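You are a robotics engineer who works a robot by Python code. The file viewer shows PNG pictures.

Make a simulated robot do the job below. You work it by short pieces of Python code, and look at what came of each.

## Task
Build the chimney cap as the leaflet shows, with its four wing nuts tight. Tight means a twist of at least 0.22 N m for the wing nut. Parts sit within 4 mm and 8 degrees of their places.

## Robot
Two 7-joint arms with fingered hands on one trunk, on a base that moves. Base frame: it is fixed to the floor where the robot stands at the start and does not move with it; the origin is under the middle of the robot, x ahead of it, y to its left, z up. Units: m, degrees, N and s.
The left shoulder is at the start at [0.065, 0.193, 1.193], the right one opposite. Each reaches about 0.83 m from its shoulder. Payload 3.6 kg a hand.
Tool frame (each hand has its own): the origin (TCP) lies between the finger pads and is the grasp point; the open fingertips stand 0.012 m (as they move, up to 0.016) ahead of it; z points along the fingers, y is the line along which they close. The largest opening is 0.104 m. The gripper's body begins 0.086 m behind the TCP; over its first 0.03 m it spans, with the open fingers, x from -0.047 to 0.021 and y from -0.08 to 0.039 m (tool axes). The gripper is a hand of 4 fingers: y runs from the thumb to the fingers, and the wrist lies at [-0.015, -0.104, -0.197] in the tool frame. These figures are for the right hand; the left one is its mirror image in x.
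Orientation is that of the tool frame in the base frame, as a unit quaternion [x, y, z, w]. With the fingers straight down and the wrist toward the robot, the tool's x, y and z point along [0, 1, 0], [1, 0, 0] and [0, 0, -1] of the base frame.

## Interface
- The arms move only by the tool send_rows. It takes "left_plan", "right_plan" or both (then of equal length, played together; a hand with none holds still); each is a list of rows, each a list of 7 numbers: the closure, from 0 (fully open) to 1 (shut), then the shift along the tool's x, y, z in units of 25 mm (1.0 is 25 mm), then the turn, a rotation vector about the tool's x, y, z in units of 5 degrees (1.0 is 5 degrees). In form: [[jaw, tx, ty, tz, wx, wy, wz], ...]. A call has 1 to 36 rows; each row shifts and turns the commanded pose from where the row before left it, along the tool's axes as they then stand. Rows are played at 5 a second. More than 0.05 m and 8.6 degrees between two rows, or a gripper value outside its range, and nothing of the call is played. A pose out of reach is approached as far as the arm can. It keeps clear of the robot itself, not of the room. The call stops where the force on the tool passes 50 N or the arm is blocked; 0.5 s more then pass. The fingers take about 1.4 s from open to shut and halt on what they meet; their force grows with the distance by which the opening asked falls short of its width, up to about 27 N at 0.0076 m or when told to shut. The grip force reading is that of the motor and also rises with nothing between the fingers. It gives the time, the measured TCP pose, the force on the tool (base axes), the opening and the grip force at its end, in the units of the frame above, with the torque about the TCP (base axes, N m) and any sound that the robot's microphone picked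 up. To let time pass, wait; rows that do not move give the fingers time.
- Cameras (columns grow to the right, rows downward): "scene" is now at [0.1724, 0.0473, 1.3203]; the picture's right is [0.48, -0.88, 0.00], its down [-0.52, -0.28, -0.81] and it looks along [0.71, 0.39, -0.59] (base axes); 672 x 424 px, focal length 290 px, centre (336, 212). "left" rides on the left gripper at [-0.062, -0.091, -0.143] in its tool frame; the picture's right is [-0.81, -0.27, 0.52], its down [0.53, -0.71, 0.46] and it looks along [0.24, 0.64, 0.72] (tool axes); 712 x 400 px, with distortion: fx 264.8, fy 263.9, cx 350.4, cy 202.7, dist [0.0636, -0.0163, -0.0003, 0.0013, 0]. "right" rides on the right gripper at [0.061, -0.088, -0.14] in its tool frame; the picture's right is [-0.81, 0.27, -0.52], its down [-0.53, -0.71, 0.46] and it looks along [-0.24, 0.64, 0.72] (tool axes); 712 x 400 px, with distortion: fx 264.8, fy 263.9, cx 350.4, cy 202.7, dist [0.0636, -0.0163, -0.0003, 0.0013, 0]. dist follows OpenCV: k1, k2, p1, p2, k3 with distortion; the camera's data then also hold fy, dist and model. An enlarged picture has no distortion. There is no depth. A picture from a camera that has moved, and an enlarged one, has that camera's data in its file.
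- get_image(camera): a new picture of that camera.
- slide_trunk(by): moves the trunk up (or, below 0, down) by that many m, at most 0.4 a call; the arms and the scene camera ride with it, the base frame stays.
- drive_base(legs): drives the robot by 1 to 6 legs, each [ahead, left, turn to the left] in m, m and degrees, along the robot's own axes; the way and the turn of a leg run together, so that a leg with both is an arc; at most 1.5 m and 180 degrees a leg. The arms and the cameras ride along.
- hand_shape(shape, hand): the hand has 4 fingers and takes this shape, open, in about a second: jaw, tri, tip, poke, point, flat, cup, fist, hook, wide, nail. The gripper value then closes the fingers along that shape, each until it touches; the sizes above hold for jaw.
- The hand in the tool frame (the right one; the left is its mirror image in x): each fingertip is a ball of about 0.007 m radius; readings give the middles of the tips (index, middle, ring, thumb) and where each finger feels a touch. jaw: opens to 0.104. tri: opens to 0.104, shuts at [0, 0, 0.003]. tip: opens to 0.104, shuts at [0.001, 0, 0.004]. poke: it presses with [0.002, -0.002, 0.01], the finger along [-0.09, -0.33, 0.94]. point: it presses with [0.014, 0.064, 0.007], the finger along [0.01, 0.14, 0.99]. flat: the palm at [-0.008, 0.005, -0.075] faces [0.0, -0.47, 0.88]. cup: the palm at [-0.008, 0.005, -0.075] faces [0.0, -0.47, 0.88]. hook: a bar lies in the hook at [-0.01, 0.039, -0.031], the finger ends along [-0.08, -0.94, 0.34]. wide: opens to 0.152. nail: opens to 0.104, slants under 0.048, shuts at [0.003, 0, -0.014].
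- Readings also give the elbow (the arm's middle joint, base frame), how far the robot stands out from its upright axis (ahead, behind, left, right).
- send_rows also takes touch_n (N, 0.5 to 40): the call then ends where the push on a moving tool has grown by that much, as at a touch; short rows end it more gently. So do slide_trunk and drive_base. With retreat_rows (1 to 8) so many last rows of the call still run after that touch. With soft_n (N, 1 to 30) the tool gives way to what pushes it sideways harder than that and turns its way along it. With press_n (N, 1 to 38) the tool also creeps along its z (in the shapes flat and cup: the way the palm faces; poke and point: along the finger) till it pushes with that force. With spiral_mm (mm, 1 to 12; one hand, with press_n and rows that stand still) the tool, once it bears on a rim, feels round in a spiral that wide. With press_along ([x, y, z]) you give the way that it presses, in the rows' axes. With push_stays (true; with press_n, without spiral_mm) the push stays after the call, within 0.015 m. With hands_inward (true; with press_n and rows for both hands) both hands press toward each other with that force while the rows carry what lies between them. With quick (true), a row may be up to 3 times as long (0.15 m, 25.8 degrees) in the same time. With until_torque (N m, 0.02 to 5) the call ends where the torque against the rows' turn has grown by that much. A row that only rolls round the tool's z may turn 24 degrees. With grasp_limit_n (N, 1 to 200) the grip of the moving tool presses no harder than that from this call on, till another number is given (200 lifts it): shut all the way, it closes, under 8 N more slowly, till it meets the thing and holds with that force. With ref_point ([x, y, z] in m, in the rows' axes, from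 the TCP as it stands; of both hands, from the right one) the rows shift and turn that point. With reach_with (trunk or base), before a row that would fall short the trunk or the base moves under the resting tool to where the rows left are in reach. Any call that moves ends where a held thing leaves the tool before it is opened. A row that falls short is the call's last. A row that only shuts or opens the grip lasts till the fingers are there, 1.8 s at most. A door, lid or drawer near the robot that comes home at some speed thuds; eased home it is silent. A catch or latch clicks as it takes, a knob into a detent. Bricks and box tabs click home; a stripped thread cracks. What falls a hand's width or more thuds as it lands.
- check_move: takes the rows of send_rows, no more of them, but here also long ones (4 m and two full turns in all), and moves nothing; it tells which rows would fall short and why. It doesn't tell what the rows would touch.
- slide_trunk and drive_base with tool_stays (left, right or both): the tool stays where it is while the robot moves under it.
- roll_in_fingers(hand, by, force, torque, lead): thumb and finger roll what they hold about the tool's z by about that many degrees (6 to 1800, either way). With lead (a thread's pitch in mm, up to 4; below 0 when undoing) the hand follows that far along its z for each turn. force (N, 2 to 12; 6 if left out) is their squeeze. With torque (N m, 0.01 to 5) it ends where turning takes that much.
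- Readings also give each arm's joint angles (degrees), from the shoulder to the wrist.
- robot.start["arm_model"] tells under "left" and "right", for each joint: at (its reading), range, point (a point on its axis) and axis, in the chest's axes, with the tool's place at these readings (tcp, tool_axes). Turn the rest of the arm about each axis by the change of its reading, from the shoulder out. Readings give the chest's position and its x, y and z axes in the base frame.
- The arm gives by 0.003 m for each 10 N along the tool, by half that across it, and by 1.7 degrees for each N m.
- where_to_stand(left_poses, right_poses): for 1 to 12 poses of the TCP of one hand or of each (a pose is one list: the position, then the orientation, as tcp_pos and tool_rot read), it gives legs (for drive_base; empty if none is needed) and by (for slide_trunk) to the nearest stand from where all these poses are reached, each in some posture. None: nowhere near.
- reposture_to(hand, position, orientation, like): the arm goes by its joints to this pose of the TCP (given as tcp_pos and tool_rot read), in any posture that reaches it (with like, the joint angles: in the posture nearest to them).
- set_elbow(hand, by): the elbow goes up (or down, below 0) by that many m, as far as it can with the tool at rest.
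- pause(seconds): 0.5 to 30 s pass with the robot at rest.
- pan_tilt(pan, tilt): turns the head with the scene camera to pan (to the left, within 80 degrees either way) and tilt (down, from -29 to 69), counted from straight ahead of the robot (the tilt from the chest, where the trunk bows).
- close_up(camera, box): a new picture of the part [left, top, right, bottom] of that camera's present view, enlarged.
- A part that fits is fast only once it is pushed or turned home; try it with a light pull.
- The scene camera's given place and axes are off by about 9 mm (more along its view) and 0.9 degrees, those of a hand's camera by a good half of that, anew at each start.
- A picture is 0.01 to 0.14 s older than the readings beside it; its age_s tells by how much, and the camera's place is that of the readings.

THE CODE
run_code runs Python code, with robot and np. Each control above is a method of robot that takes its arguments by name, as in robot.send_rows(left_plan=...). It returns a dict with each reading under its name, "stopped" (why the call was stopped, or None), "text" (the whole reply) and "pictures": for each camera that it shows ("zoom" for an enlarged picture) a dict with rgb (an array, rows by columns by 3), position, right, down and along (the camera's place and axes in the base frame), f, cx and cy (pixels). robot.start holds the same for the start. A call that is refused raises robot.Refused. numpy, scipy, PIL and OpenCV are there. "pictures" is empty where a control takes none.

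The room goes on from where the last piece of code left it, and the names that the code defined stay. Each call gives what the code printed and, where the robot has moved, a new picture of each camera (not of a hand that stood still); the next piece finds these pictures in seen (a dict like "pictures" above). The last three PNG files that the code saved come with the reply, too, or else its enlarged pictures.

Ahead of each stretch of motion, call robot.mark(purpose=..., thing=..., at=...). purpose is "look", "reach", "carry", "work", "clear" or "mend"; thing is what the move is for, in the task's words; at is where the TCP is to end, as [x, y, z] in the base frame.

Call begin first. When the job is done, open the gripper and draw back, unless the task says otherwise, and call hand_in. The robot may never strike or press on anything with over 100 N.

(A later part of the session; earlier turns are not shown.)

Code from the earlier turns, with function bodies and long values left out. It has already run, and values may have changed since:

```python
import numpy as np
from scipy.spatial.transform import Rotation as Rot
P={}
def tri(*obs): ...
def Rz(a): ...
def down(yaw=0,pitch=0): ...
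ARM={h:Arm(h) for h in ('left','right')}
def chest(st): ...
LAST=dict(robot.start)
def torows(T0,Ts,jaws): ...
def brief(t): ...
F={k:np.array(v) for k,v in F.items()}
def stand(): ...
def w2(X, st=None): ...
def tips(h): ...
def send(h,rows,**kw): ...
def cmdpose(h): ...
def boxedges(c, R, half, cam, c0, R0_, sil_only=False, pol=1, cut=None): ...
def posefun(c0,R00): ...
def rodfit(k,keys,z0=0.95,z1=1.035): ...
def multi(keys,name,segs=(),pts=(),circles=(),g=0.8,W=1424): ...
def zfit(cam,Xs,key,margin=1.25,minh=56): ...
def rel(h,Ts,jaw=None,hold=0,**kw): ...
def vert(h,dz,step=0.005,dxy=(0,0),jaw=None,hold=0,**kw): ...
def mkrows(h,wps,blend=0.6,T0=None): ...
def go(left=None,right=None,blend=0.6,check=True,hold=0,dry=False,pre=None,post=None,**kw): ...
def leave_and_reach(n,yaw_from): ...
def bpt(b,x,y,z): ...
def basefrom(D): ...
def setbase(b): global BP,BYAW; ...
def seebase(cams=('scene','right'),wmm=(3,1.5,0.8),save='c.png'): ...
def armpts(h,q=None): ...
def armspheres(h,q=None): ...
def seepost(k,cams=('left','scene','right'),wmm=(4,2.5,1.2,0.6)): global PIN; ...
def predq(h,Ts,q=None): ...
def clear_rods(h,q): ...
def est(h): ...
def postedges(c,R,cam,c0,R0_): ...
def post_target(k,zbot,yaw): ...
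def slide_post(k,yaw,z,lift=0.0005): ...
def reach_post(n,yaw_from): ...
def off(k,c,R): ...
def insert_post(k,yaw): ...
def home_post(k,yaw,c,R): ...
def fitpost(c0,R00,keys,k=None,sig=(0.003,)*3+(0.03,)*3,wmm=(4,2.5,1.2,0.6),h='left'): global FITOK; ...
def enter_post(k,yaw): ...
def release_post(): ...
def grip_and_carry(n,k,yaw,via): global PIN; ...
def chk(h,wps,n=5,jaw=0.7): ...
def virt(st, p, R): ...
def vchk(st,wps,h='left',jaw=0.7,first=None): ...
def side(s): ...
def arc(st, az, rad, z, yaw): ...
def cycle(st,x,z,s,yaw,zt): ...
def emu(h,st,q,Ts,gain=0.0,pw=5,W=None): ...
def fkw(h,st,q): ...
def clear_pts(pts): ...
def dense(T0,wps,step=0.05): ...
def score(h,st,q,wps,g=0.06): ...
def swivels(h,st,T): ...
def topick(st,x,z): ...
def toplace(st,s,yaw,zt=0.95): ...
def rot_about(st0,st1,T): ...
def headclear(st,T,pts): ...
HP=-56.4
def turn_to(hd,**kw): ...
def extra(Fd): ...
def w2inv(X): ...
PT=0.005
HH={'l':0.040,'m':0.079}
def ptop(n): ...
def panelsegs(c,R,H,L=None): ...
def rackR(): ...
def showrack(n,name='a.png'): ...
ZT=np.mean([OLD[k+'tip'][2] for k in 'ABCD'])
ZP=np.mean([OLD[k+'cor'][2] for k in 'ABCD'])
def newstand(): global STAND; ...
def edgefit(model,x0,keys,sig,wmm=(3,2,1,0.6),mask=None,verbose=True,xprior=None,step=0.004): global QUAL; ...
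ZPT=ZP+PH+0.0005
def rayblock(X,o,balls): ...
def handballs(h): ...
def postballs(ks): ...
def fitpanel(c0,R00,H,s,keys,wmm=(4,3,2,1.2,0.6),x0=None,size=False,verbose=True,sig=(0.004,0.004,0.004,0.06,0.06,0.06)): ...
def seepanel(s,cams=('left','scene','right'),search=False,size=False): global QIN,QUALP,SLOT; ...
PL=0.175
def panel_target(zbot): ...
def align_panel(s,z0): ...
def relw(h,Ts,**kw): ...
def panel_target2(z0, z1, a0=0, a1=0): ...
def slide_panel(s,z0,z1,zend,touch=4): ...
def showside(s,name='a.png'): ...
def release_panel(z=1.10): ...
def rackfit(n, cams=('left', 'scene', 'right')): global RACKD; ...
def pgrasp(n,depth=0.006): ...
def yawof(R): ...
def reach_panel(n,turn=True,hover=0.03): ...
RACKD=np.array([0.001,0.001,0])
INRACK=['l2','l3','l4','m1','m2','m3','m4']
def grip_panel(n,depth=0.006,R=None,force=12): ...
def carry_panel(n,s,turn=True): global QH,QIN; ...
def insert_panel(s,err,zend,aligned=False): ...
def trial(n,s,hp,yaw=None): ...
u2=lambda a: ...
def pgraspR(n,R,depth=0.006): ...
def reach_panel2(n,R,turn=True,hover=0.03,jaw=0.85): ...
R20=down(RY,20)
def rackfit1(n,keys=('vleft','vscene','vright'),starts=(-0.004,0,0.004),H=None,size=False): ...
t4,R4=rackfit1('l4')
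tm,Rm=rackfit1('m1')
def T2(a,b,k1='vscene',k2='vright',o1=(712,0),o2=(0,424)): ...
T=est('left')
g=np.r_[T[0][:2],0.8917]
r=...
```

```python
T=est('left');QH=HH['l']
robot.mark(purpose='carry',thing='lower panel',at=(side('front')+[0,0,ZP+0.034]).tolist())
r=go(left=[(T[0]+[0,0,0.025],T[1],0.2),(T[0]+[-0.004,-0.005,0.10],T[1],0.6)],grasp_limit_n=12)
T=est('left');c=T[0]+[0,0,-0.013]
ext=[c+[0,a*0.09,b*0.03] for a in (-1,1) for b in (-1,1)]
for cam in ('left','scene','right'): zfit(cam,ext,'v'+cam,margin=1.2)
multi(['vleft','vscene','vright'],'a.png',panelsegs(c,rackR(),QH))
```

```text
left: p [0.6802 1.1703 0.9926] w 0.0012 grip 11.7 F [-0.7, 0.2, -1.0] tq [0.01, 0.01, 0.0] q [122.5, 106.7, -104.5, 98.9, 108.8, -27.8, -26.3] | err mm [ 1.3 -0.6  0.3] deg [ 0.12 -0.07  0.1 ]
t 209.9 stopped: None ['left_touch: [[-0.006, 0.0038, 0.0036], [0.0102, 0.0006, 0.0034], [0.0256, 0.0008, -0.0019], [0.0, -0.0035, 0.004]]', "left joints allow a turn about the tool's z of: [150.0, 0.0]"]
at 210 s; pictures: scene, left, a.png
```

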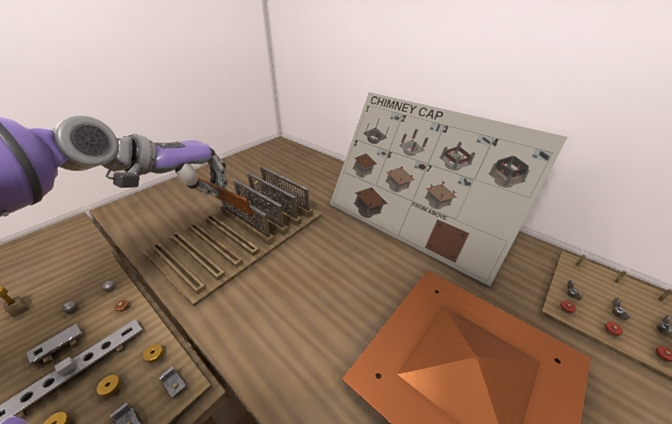

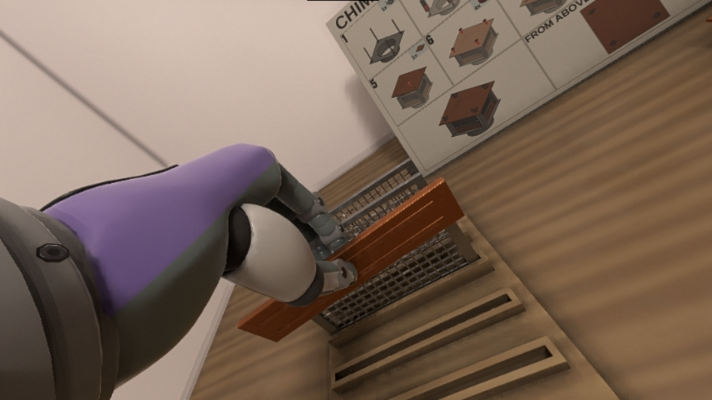

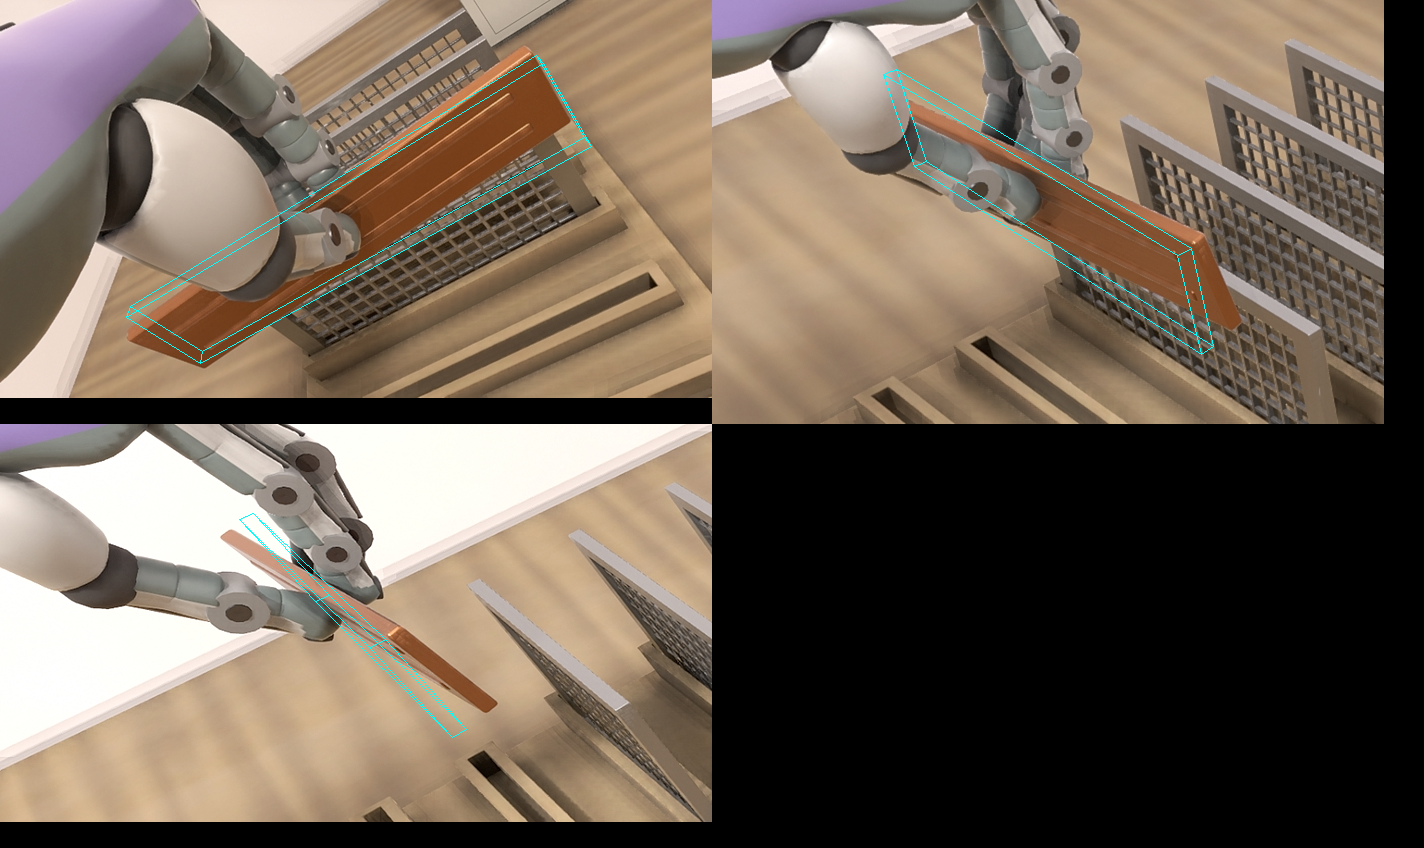

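```python
def seeheld(c0,R0s,H,keys=('vleft','vscene','vright'),size=False):
    global QIN
    balls=handballs('left');best=None;keys=list(keys)
    for R00 in R0s:
        pf=posefun(c0,R00)
        def model(x,cam,xs): return boxedges(*pf(x),np.array([PL+x[6],PT,H+x[7]])/2,cam,*pf(xs),sil_only=True,pol=0)
        x=edgefit(model,np.zeros(8),keys,np.r_[[0.004]*3,[0.1]*3,[0.002 if size else 1e-5]*2],(6,4,2.5,1.2,0.8),lambda X,p,o:rayblock(X,o,balls),False)
        if best is None or QUAL>best[0]: best=(QUAL,*pf(x),x)
    q,c,R,x=best;T=est('left');QIN=(T[1].T@(c-w2(T[0])),T[1].T@R)
    print('q',round(q),'in hand',QIN[0].round(4),np.degrees(Rot.from_matrix(QIN[1]@np.diag([1,-1,-1.])).as_rotvec()).round(2),'size',PL+x[6],H+x[7])
    multi(keys,'a.png',panelsegs(c,R,H));return c,R
T=est('left');Dg=np.diag([1,-1,-1.])
c,R=seeheld(T[0]+[0.002,0,-0.012],[T[1]@Rot.from_rotvec(np.radians([a,2,b])).as_matrix()@Dg for a in (-15,-8,0,8,15) for b in (-4,-8)],QH)
```

```text
q 130 in hand [ 0.0004 -0.0026  0.013 ] [ 9.95 -0.14 -5.09] size 0.17500022247095862 0.0394014777298252
at 210 s; pictures: a.png
```

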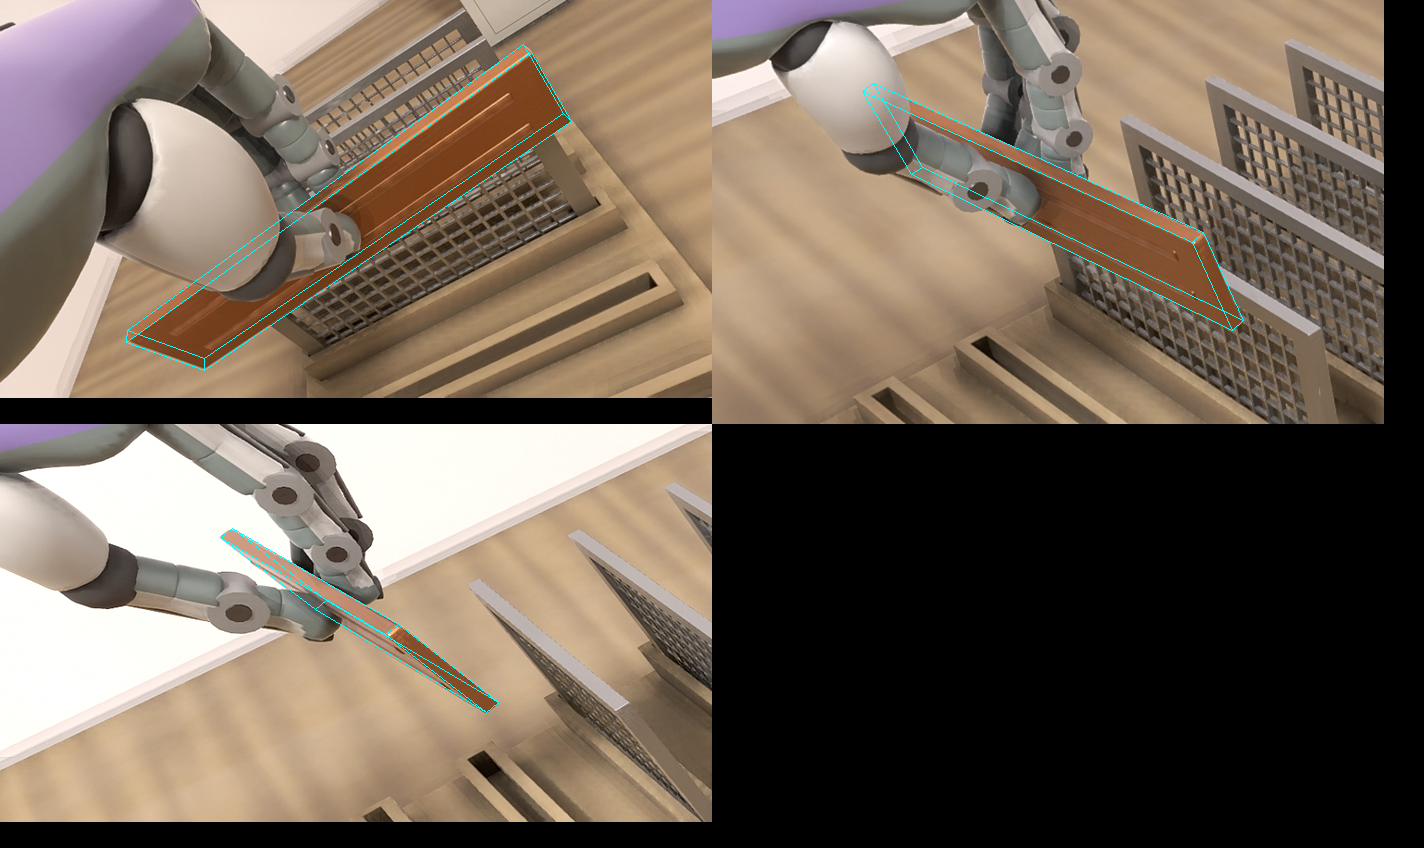

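```python
def plan_carry(s,hp,yaw,zend,az=45,rad=0.42,check=True):
    st=stand();sp=(st[0],st[1],hp);T=est('left');Q=QIN[1]@Dg
    Rt=down(BYAW+yaw)@Q.T;pose=lambda zb:(side(s)+[0,0,zb+QH/2]-Rt@QIN[0],Rt)
    Hh=pose(ZT+0.02);H1=rot_about(sp,st,Hh);yw=BYAW+yaw-7+(st[2]-hp)
    w=[(*arc(st,az,rad,Hh[0][2]-0.03,yw*0.4),0.8),(H1[0],H1[1],0.7)]
    if check:
        m,cl,q=score('left',st,np.radians(LAST['left_joint angles']),[x[:2] for x in w]);m2,cl,q=score('left',sp,q,[pose(zend)])
        print(s,hp,yaw,'emu',round(m),round(m2),round(cl,3),np.degrees(q).round(),brief(robot.check_move(left_plan=torows(T,[x[:2] for x in w]+[rot_about(sp,st,pose(zend))],1.0))['text'])[:200])
    return w
for hp in (-56.4,-50):
    for yaw in (-180,0): plan_carry('front',hp,yaw,ZP)
```

```text
front -56.4 -180 emu 26 29 0.008 [105.  44. -87.  92. 128. -74. -81.] every row is in reach
front -56.4 0 emu -18 4 0.066 [ 132.   10. -119.  114.   79. -104.  160.] every row is in reach
front -50 -180 emu 26 30 0.007 [105.  33. -86.  85. 128. -77. -82.] every row is in reach
front -50 0 emu -10 4 0.062 [ 130.    3. -117.  109.   77. -105.  156.] every row is in reach
at 210 s; pictures: scene
```

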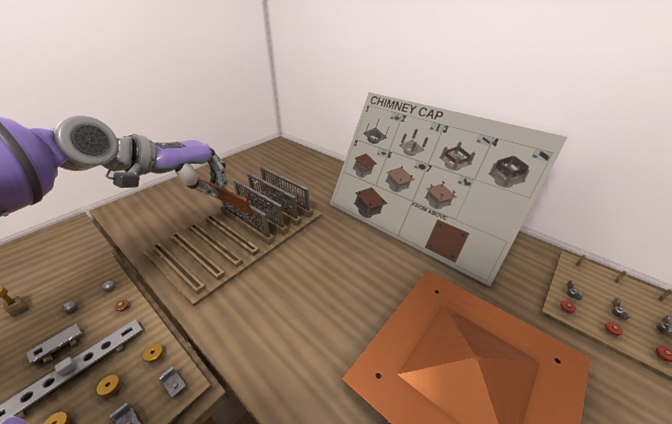

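```python
st=stand();sp=(st[0],st[1],HP);Q=QIN[1]@Dg;Rt=down(BYAW-180)@Q.T;Te=(side('front')+[0,0,ZP+QH/2]-Rt@QIN[0],Rt)
print(Te[0],[ (k,F[k+'tip'].round(3)) for k in 'ABCD'])
print('cam',Te[0]+Rt@[-0.062,-0.091,-0.143],'wrist',Te[0]+Rt@[0.015,-0.104,-0.197])
```

```text
[0.6082 0.268  0.9462] [('A', array([0.595, 0.362, 1.055])), ('B', array([0.622, 0.173, 1.055])), ('C', array([0.81 , 0.201, 1.055])), ('D', array([0.783, 0.389, 1.055]))]
cam [0.7189 0.3375 1.0707] wrist [0.7452 0.2624 1.1225]
at 210 s; pictures: none, as the robot has not moved
```

```python
def cl_detail(pts):
    d=(pts[5]-pts[4]);d/=np.linalg.norm(d);out=[]
    L=np.linalg.norm(pts[5]-pts[3])
    for nm,X,rad in [('elb',pts[3],0.058),('j5',pts[4],0.048),('fa',pts[4]+d*0.085,0.068),('wr',pts[5],0.05)]:
        best=min((np.linalg.norm(X-np.r_[F[k+'tip'][:2],min(ZT,X[2])])-rad-(0.003 if X[2]>1.06 else 0.017),k) for k in 'ABCD');out.append((nm,X.round(3).tolist(),round(best[0],3),best[1]))
    return out
a=ARM['left'];pc,Rc=chest(sp)
w=plan_carry('front',HP,-180,ZP,check=False)
m,cl,q=score('left',st,np.radians(LAST['left_joint angles']),[x[:2] for x in w]);print(np.degrees(q).round(),(a.fk(q)[2]@Rc.T+pc)[3]);m2,cl,q=score('left',sp,q,[Te])
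print(np.degrees(q).round(),cl_detail(a.fk(q)[2]@Rc.T+pc))
for z,qq in swivels('left',sp,Te): print(round(z,3),np.degrees(qq).round(),round(clear_pts(a.fk(qq)[2]@Rc.T+pc),3))
print(np.degrees(a.lo),np.degrees(a.hi))
```

```text
[122.  43. -81.  91. 138. -85. -69.] [0.7902 0.5414 1.2205]
[105.  44. -87.  92. 128. -74. -81.] [('elb', [0.79, 0.547, 1.147], np.float64(0.123), 'D'), ('j5', [0.795, 0.452, 1.137], np.float64(0.053), 'D'), ('fa', [0.774, 0.369, 1.131], np.float64(0.008), 'D'), ('wr', [0.746, 0.262, 1.123], np.float64(0.059), 'C')]
0.992 [  68.   21.  -24.   92.   90. -113.  -68.] -0.012
1.007 [  71.   26.  -31.   92.   95. -107.  -68.] -0.02
1.024 [  74.   30.  -38.   92.  100. -101.  -69.] -0.024
1.042 [ 78.  34. -45.  92. 104. -96. -70.] -0.024
1.062 [ 82.  37. -53.  92. 109. -91. -72.] -0.021
1.081 [ 87.  40. -60.  92. 113. -87. -73.] -0.016
1.101 [ 92.  42. -68.  92. 118. -83. -75.] -0.01
1.121 [ 98.  43. -76.  92. 122. -79. -78.] -0.003
1.14 [103.  43. -84.  92. 126. -75. -80.] 0.005
1.159 [108.  44. -92.  92. 131. -72. -83.] 0.013
1.178 [114.  43. -99.  92. 136. -69. -86.] 0.021
1.197 [ 119.   42. -107.   92.  141.  -66.  -89.] 0.029
1.215 [ 124.   41. -114.   92.  146.  -63.  -93.] 0.037
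1.233 [ 129.   39. -122.   92.  152.  -61.  -97.] 0.046
1.251 [ 133.   37. -128.   92.  158.  -59. -102.] 0.054
[ -66.  -23. -147.    2. -164. -115. -172.] [170. 147. 147. 144. 164. 115. 172.]
at 210 s; pictures: none, as the robot has not moved
```

```python
pose=lambda zb:(side('front')+[0,0,zb+QH/2]-Rt@QIN[0],Rt)
Hh=pose(ZT+0.02);H2=pose(ZPT+0.004)
sw=swivels('left',sp,Hh)
for z,qq in sw[::2]:
    m,cl,q2=score('left',sp,qq,[H2]);m2,cl,q3=score('left',sp,q2,[Te]);print(round(z,3),np.degrees(qq).round(),'->',round(m2),round(cl,3),(a.fk(q3)[2]@Rc.T+pc)[3].round(3))
print(LAST['chest'] if 'chest' in LAST else [k for k in LAST.keys()])
```

```text
1.199 [-64. 138. 107.  91. 134. -89. -66.] -> -12 0.028 [0.792 0.543 1.179]
1.238 [-54. 137.  91.  91. 142. -83. -72.] -> -4 0.024 [0.792 0.543 1.179]
1.276 [-43. 138.  76.  91. 151. -78. -79.] -> 7 0.032 [0.79  0.537 1.204]
1.314 [-33. 141.  60.  91. 161. -74. -88.] -> 6 0.046 [0.783 0.527 1.234]
['stopped', 'text', 'clock', 'left_tcp_pos', 'left_tool_rot', 'left_ft_force', 'left_torque', 'left_width', 'left_finger_force', 'left_shape', 'left_fingertips', 'left_joint angles', 'left_elbow', 'right_tcp_pos', 'right_tool_rot', 'right_ft_force', 'right_torque', 'right_width', 'right_finger_force', 'right_shape', 'right_fingertips', 'right_joint angles', 'right_elbow', 'trunk travel left (down, up)', 'robot x, y, heading', 'stands out', 'chest position', 'chest axes', 'head pan, tilt', 'pictures', 'arm_model', "left joints allow a turn about the tool's z of", "right joints allow a turn about the tool's z of", 'left_mean force', 'left_touch', 'right_mean force', 'stopped in row 7 (left hand)', 'stopped in row 27 (left hand)', 'stopped in row 9 (left hand)', 'stopped in row 4 (left hand)', 'stopped in row 26 (left hand)', 'stopped in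 row 28 (left hand)']
at 210 s; pictures: none, as the robot has not moved
```

```python
w=plan_carry('front',HP,-180,ZP,check=False)
r=go(left=w)
if r is not None and not r['stopped']:
    INRACK.remove('l4');r=turn_to(HP);newstand()
    seebase(wmm=(5,3,1.5,0.8),save=None); err=seepanel('front')
    print(LAST['left_elbow'],LAST['left_joint angles'])
```

```text
left: p [0.7239 0.7203 1.1069] w 0.0007 grip 12.3 F [-0.5, 0.1, -1.1] tq [-0.02, 0.01, 0.01] q [123.4, 43.6, -87.3, 90.7, 140.5, -83.0, -72.3] | err mm [-1.2  1.8 -0.6] deg [ 0.07 -0.12  0.14]
t 214.8 stopped: None ['left_touch: [[-0.0066, 0.0026, 0.0034], [0.0104, 0.0009, 0.0027], -, [0.0002, -0.0036, 0.0039]]', "left joints allow a turn about the tool's z of: [110.0, -260.0]"]
stand (0.3001, 0.5884, -57.0) stopped None t 217.8
fit: [('bscene', 105, 0.45), ('bright', 186, 0.26)] qual 94
base [0.6979 0.2802 8.0941] moved mm [-4.8 -0.9] deg -0.12
fit: [('vleft', 108, 0.11), ('vscene', 157, 0.1), ('vright', 184, 0.07)] qual 359
posts dx,dy,yaw [4.5 0.  0.  4.7 0.6 0.3] view shifts [-0.1  1.7  0.5 -0.8 -1.  -0.5]
ends (across, along, over post tops) mm [[-3.6, 4.5, 38.5], [-4.7, 4.4, 44.5]] lean -4.3
in hand [ 0.0004 -0.0035  0.0126] [ 5.44  2.1  -5.44]
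[0.788, 0.5377, 1.2381] [123.4, 43.5, -87.1, 90.6, 140.5, -83.3, -72.5]
at 218 s; pictures: scene, right, left, a.png
```

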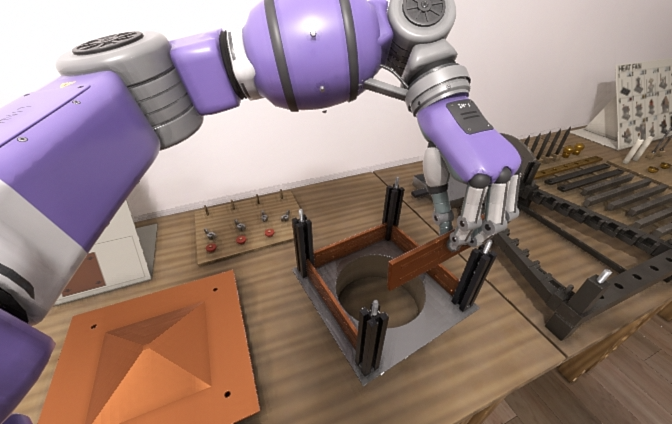

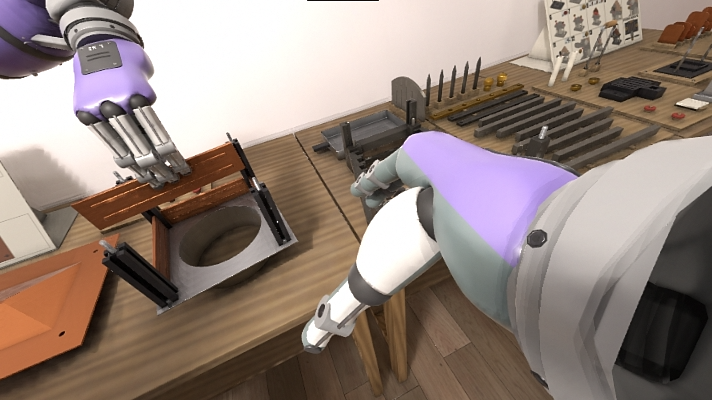

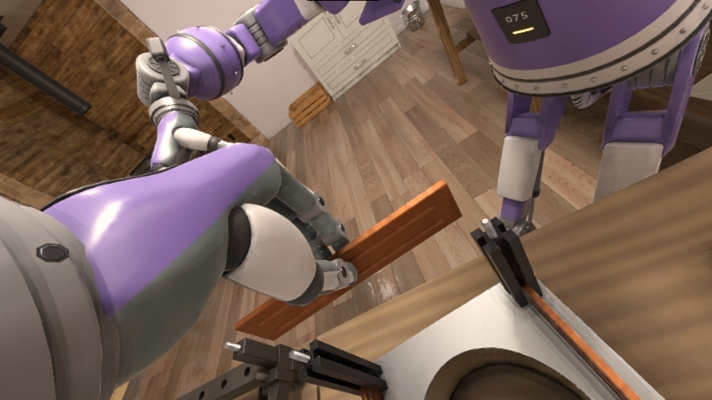

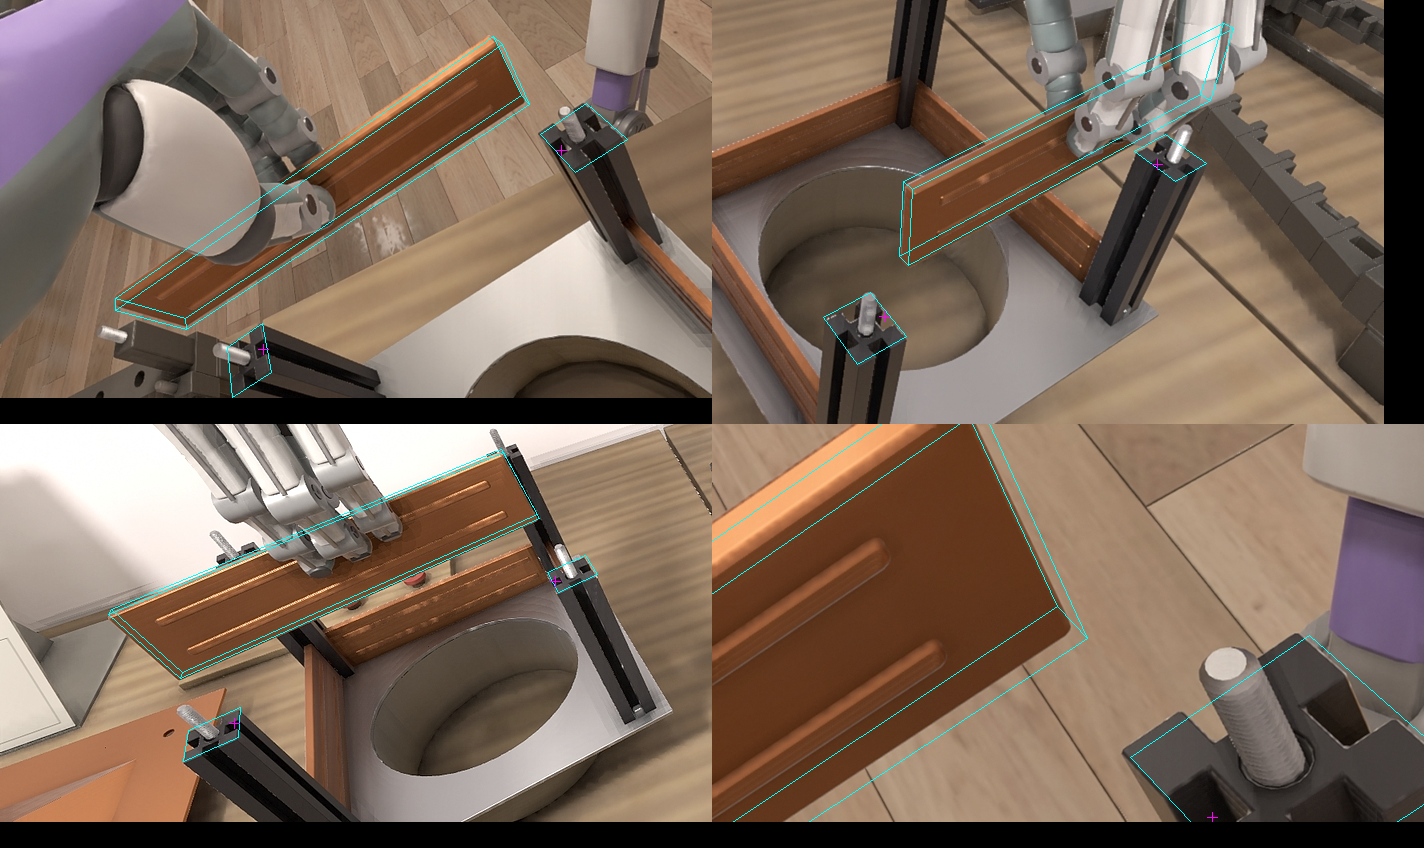

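```python
setbase(np.array([0.7027,0.2812,8.2157]))
seebase(wmm=(2.5,1.5,0.8),save='b.png'); err=seepanel('front')
q0=np.radians(LAST['left_joint angles']);sp=stand();pc,Rc=chest(sp)
Ts=[panel_target(ZPT+0.004),panel_target(ZP)]
m,cl,q=score('left',sp,q0,Ts);print(m,cl,(a.fk(q)[2]@Rc.T+pc)[3])
```

```text
(b)
fit: [('bscene', 96, 0.63), ('bright', 183, 0.29)] qual 82
base [0.7022 0.2807 8.0793] moved mm [-0.5 -0.5] deg -0.14
fit: [('vleft', 101, 0.06), ('vscene', 156, 0.08), ('vright', 185, 0.06)] qual 370
posts dx,dy,yaw [-0.4  0.3 -0.1 -0.   1.   0.4] view shifts [-1.2  1.9  0.6  0.1  0.  -0.2]
ends (across, along, over post tops) mm [[-3.5, 4.5, 38.4], [-4.9, 4.4, 44.4]] lean -4.3
in hand [-0.0005 -0.003   0.0128] [ 5.52  2.11 -5.41]
27.803880130789114 0.02625181849120777 [0.7906 0.5327 1.1676]
at 218 s; pictures: b.png, a.png
```

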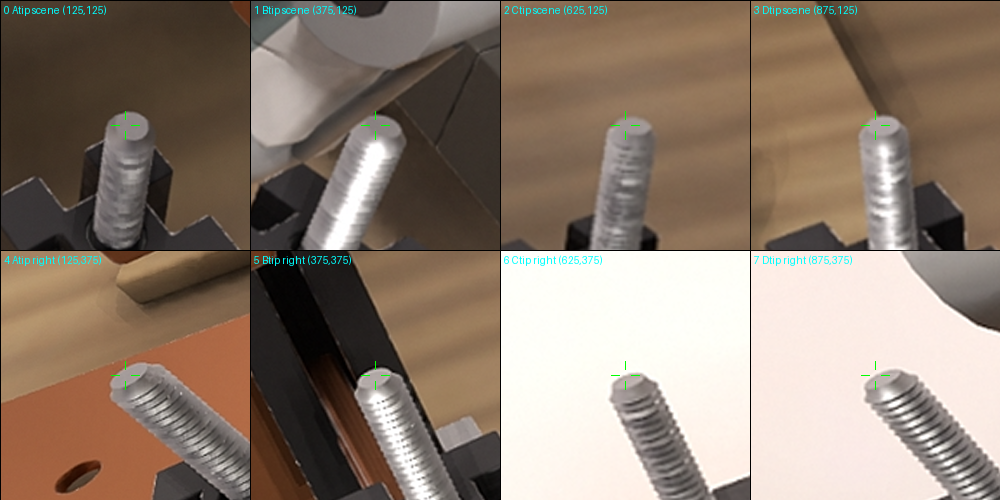

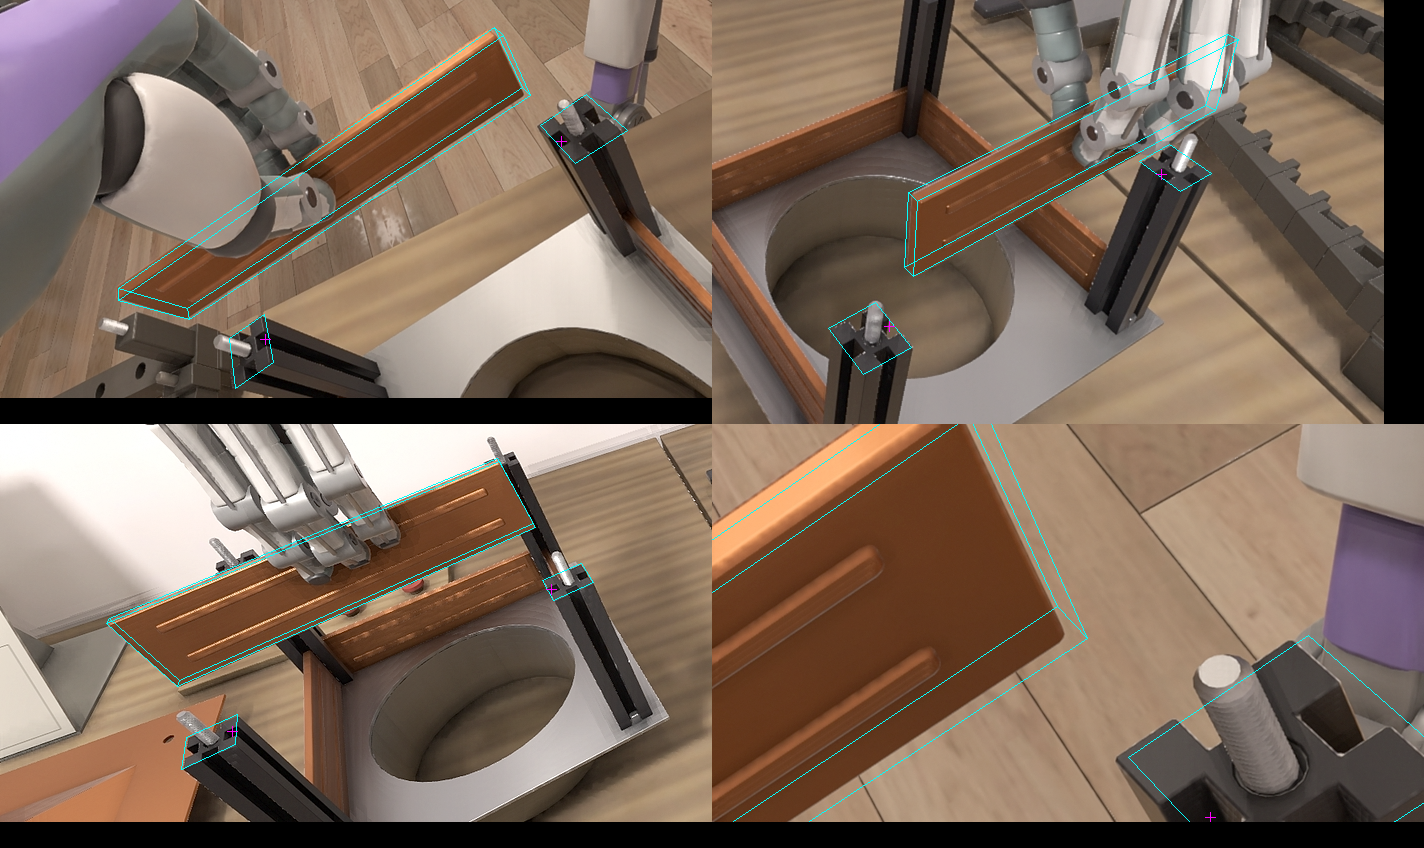

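```python
err,d=insert_panel('front',err,ZP);print(err,d)
if d is not None: showside('front','b.png')
```

```text
emu margin 26 clear 0.026
left: p [0.6075 0.2668 1.0694] w 0.0007 grip 11.8 F [0.3, 0.3, -0.7] tq [-0.06, -0.03, -0.01] q [121.3, 42.9, -89.1, 92.5, 135.4, -81.7, -71.0] | err mm [ 1.4 -0.2 -0.7] deg [-0.16  0.1   0.05]
t 219.5 stopped: None ['left_touch: [[-0.0073, 0.0032, 0.0028], [0.0097, 0.0011, 0.0028], -, [0.0004, -0.0038, 0.0041]]', "left joints allow a turn about the tool's z of: [110.0, -250.0]"]
fit: [('vleft', 84, 0.06), ('vscene', 127, 0.06), ('vright', 185, 0.1)] qual 322
posts dx,dy,yaw [-0.7  0.3 -0.1  0.2  0.8  0.7] view shifts [-1.4 -0.4 -0.2 -0.1 -0.1 -0.4]
ends (across, along, over post tops) mm [[-0.0, 1.7, 4.3], [-0.3, 1.7, 4.6]] lean -0.0
in hand [ 0.0001 -0.0014  0.0119] [ 5.53  2.07 -5.44]
left: p [0.6075 0.2701 0.9456] w 0.0019 grip 12.0 F [-0.5, -0.2, 0.6] tq [0.03, -0.02, -0.02] q [109.2, 42.9, -94.0, 92.3, 127.9, -72.1, -79.6] | err mm [-0.1  2.4  3.2] deg [-0.13  0.09 -0.17]
t 225.8 stopped: stopped in row 28 (left hand): the force on the tool changed by as much as was asked; the commanded pose now lies on the row's line, as far along as the tool got ['left_touch: [[-0.0061, 0.0022, 0.0033], [0.0103, 0.0012, 0.0033], -, [-0.0007, -0.0034, 0.0033]]', "left joints allow a turn about the tool's z of: [120.0, -210.0]", "stopped in row 28 (left hand): the force on the tool changed by as much as was asked; the commanded pose now lies on the row's line, as far along as the tool got"]
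lower edge over its seat, mm 1.5
[[-0.0384  1.6815  4.3458]
 [-0.2534  1.6812  4.5623]] 0.0014949987373162887
at 226 s; pictures: scene, left, a.png, b.png
```

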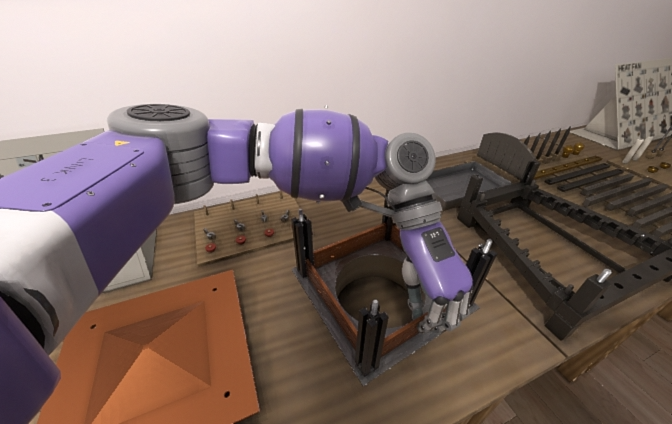

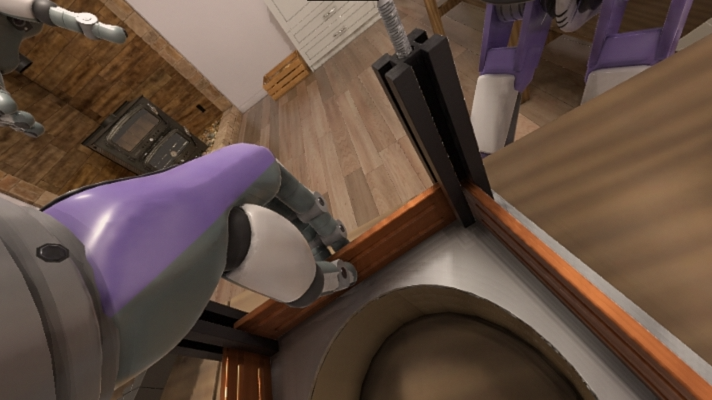

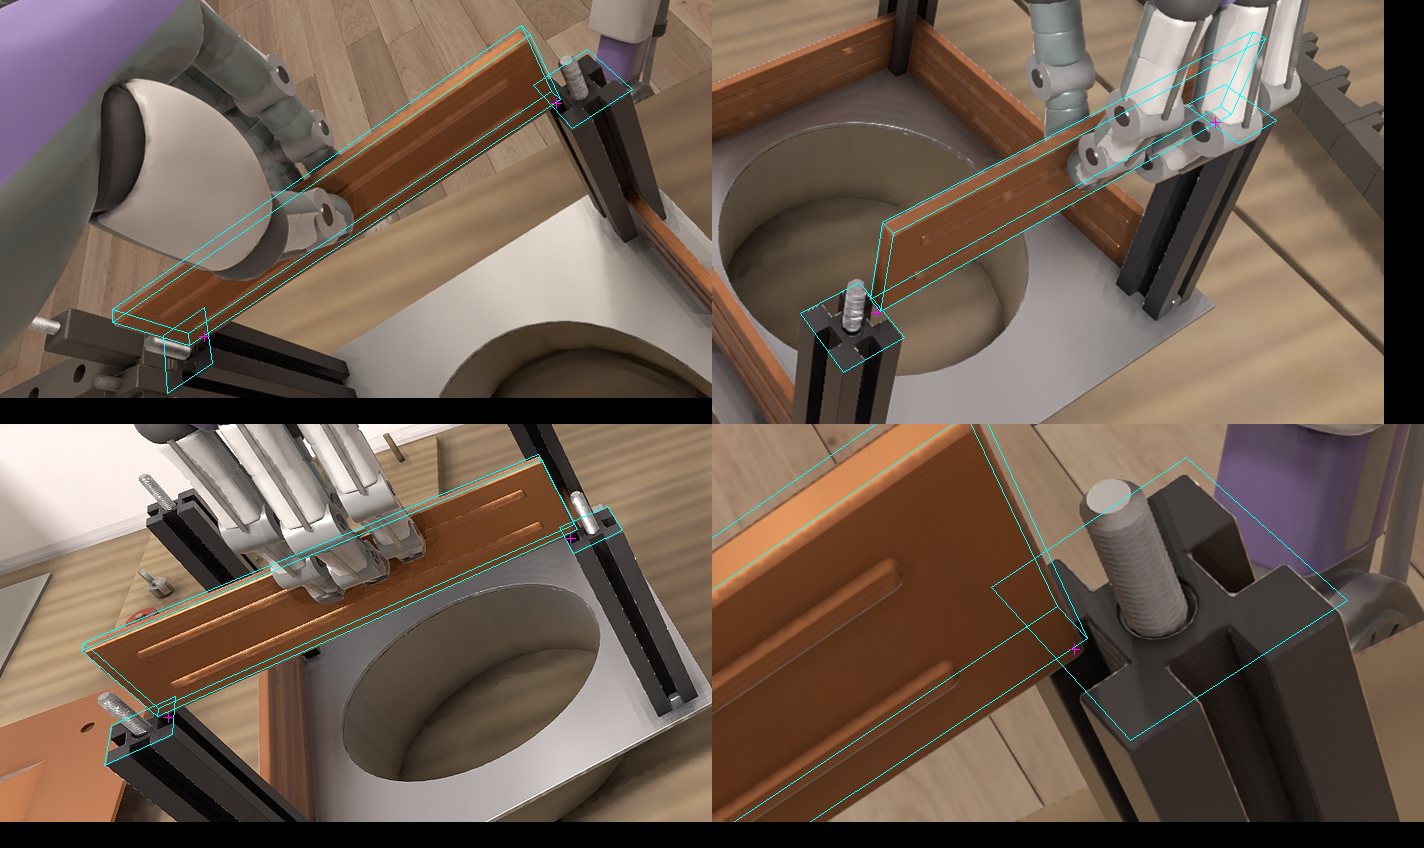

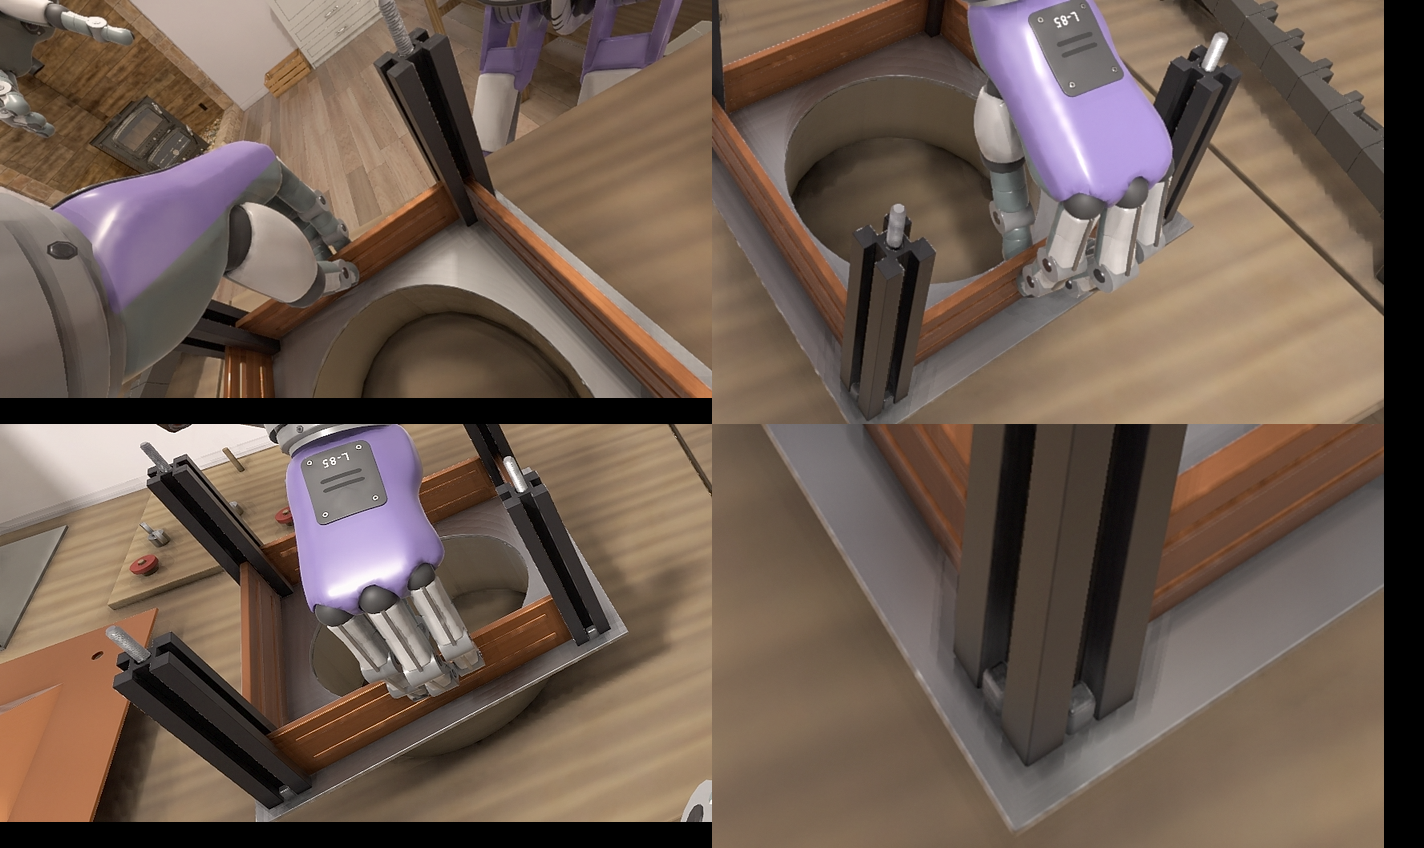

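```python
QROT=Rot.from_rotvec(np.radians([2.5,1.8,-5.5])).as_matrix()
RACKD=np.array([0.0,-0.0005,0.001])
r=release_panel()
if r and not r['stopped']:
    seebase(wmm=(2.5,1.5,0.8),save=None)
    zfit('scene',[F[k+t] for k in 'ABCD' for t in ('tip','cor')],'k1',margin=1.1);zfit('right',[F[k+t] for k in 'ABCD' for t in ('tip','cor')],'k2',margin=1.1);multi(['k1','k2'],'b.png')
    r=reach_panel('m1',hover=0.025)
    for s in ('back','right','left','front'): trial('m1',s,HP)
```

```text
left: p [0.608  0.2681 1.0997] w 0.0187 grip 0.0 F [0.2, 0.1, 0.1] tq [-0.02, 0.03, 0.0] q [122.5, 42.5, -86.4, 91.3, 136.4, -84.7, -68.8] | err mm [ 0.8  0.3 -0.3] deg [-0.01  0.05 -0.08]
t 228.9 stopped: None ["left joints allow a turn about the tool's z of: [110.0, -250.0]"]
fit: [('bscene', 99, 0.51), ('bright', 184, 0.38)] qual 67
base [0.7021 0.2813 8.2713] moved mm [-0.1  0.6] deg 0.19
stand (0.2946, 0.5888, 5.5) stopped None t 231.9
left: p [0.7265 1.1774 0.9565] w 0.0187 grip 0.1 F [0.3, -0.4, -0.2] tq [0.02, 0.01, 0.04] q [107.4, 88.6, -89.1, 81.3, 100.4, -46.5, -15.5] | err mm [0.5 1.9 0.1] deg [-0.24  0.08 -0.03]
t 237.0 stopped: None ["left joints allow a turn about the tool's z of: [60.0, -160.0]"]
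fit: [('vleft', 54, 0.44), ('vscene', 64, 0.07), ('vright', 89, 0.2)] qual 124
rack reads off by mm [1.1 0.8 1. ]
m1 back -56.4 0 emu -17 3 0.101 [ 123.   49.  -94.  112.   59. -108.  117.] every row is in reach
m1 right -56.4 -90 emu 40 40 0.081 [113.  51. -81. 104.  75. -60.  26.] every row is in reach
m1 left -56.4 -90 emu 12 4 0.154 [113.  86. -80. 140.  79. -58.  28.] every row is in reach
m1 front -56.4 -180 emu 19 24 0.08 [110.  41. -76.  94. 123. -86. -66.] every row is in reach
at 237 s; pictures: scene, right, left, b.png, a.png
```

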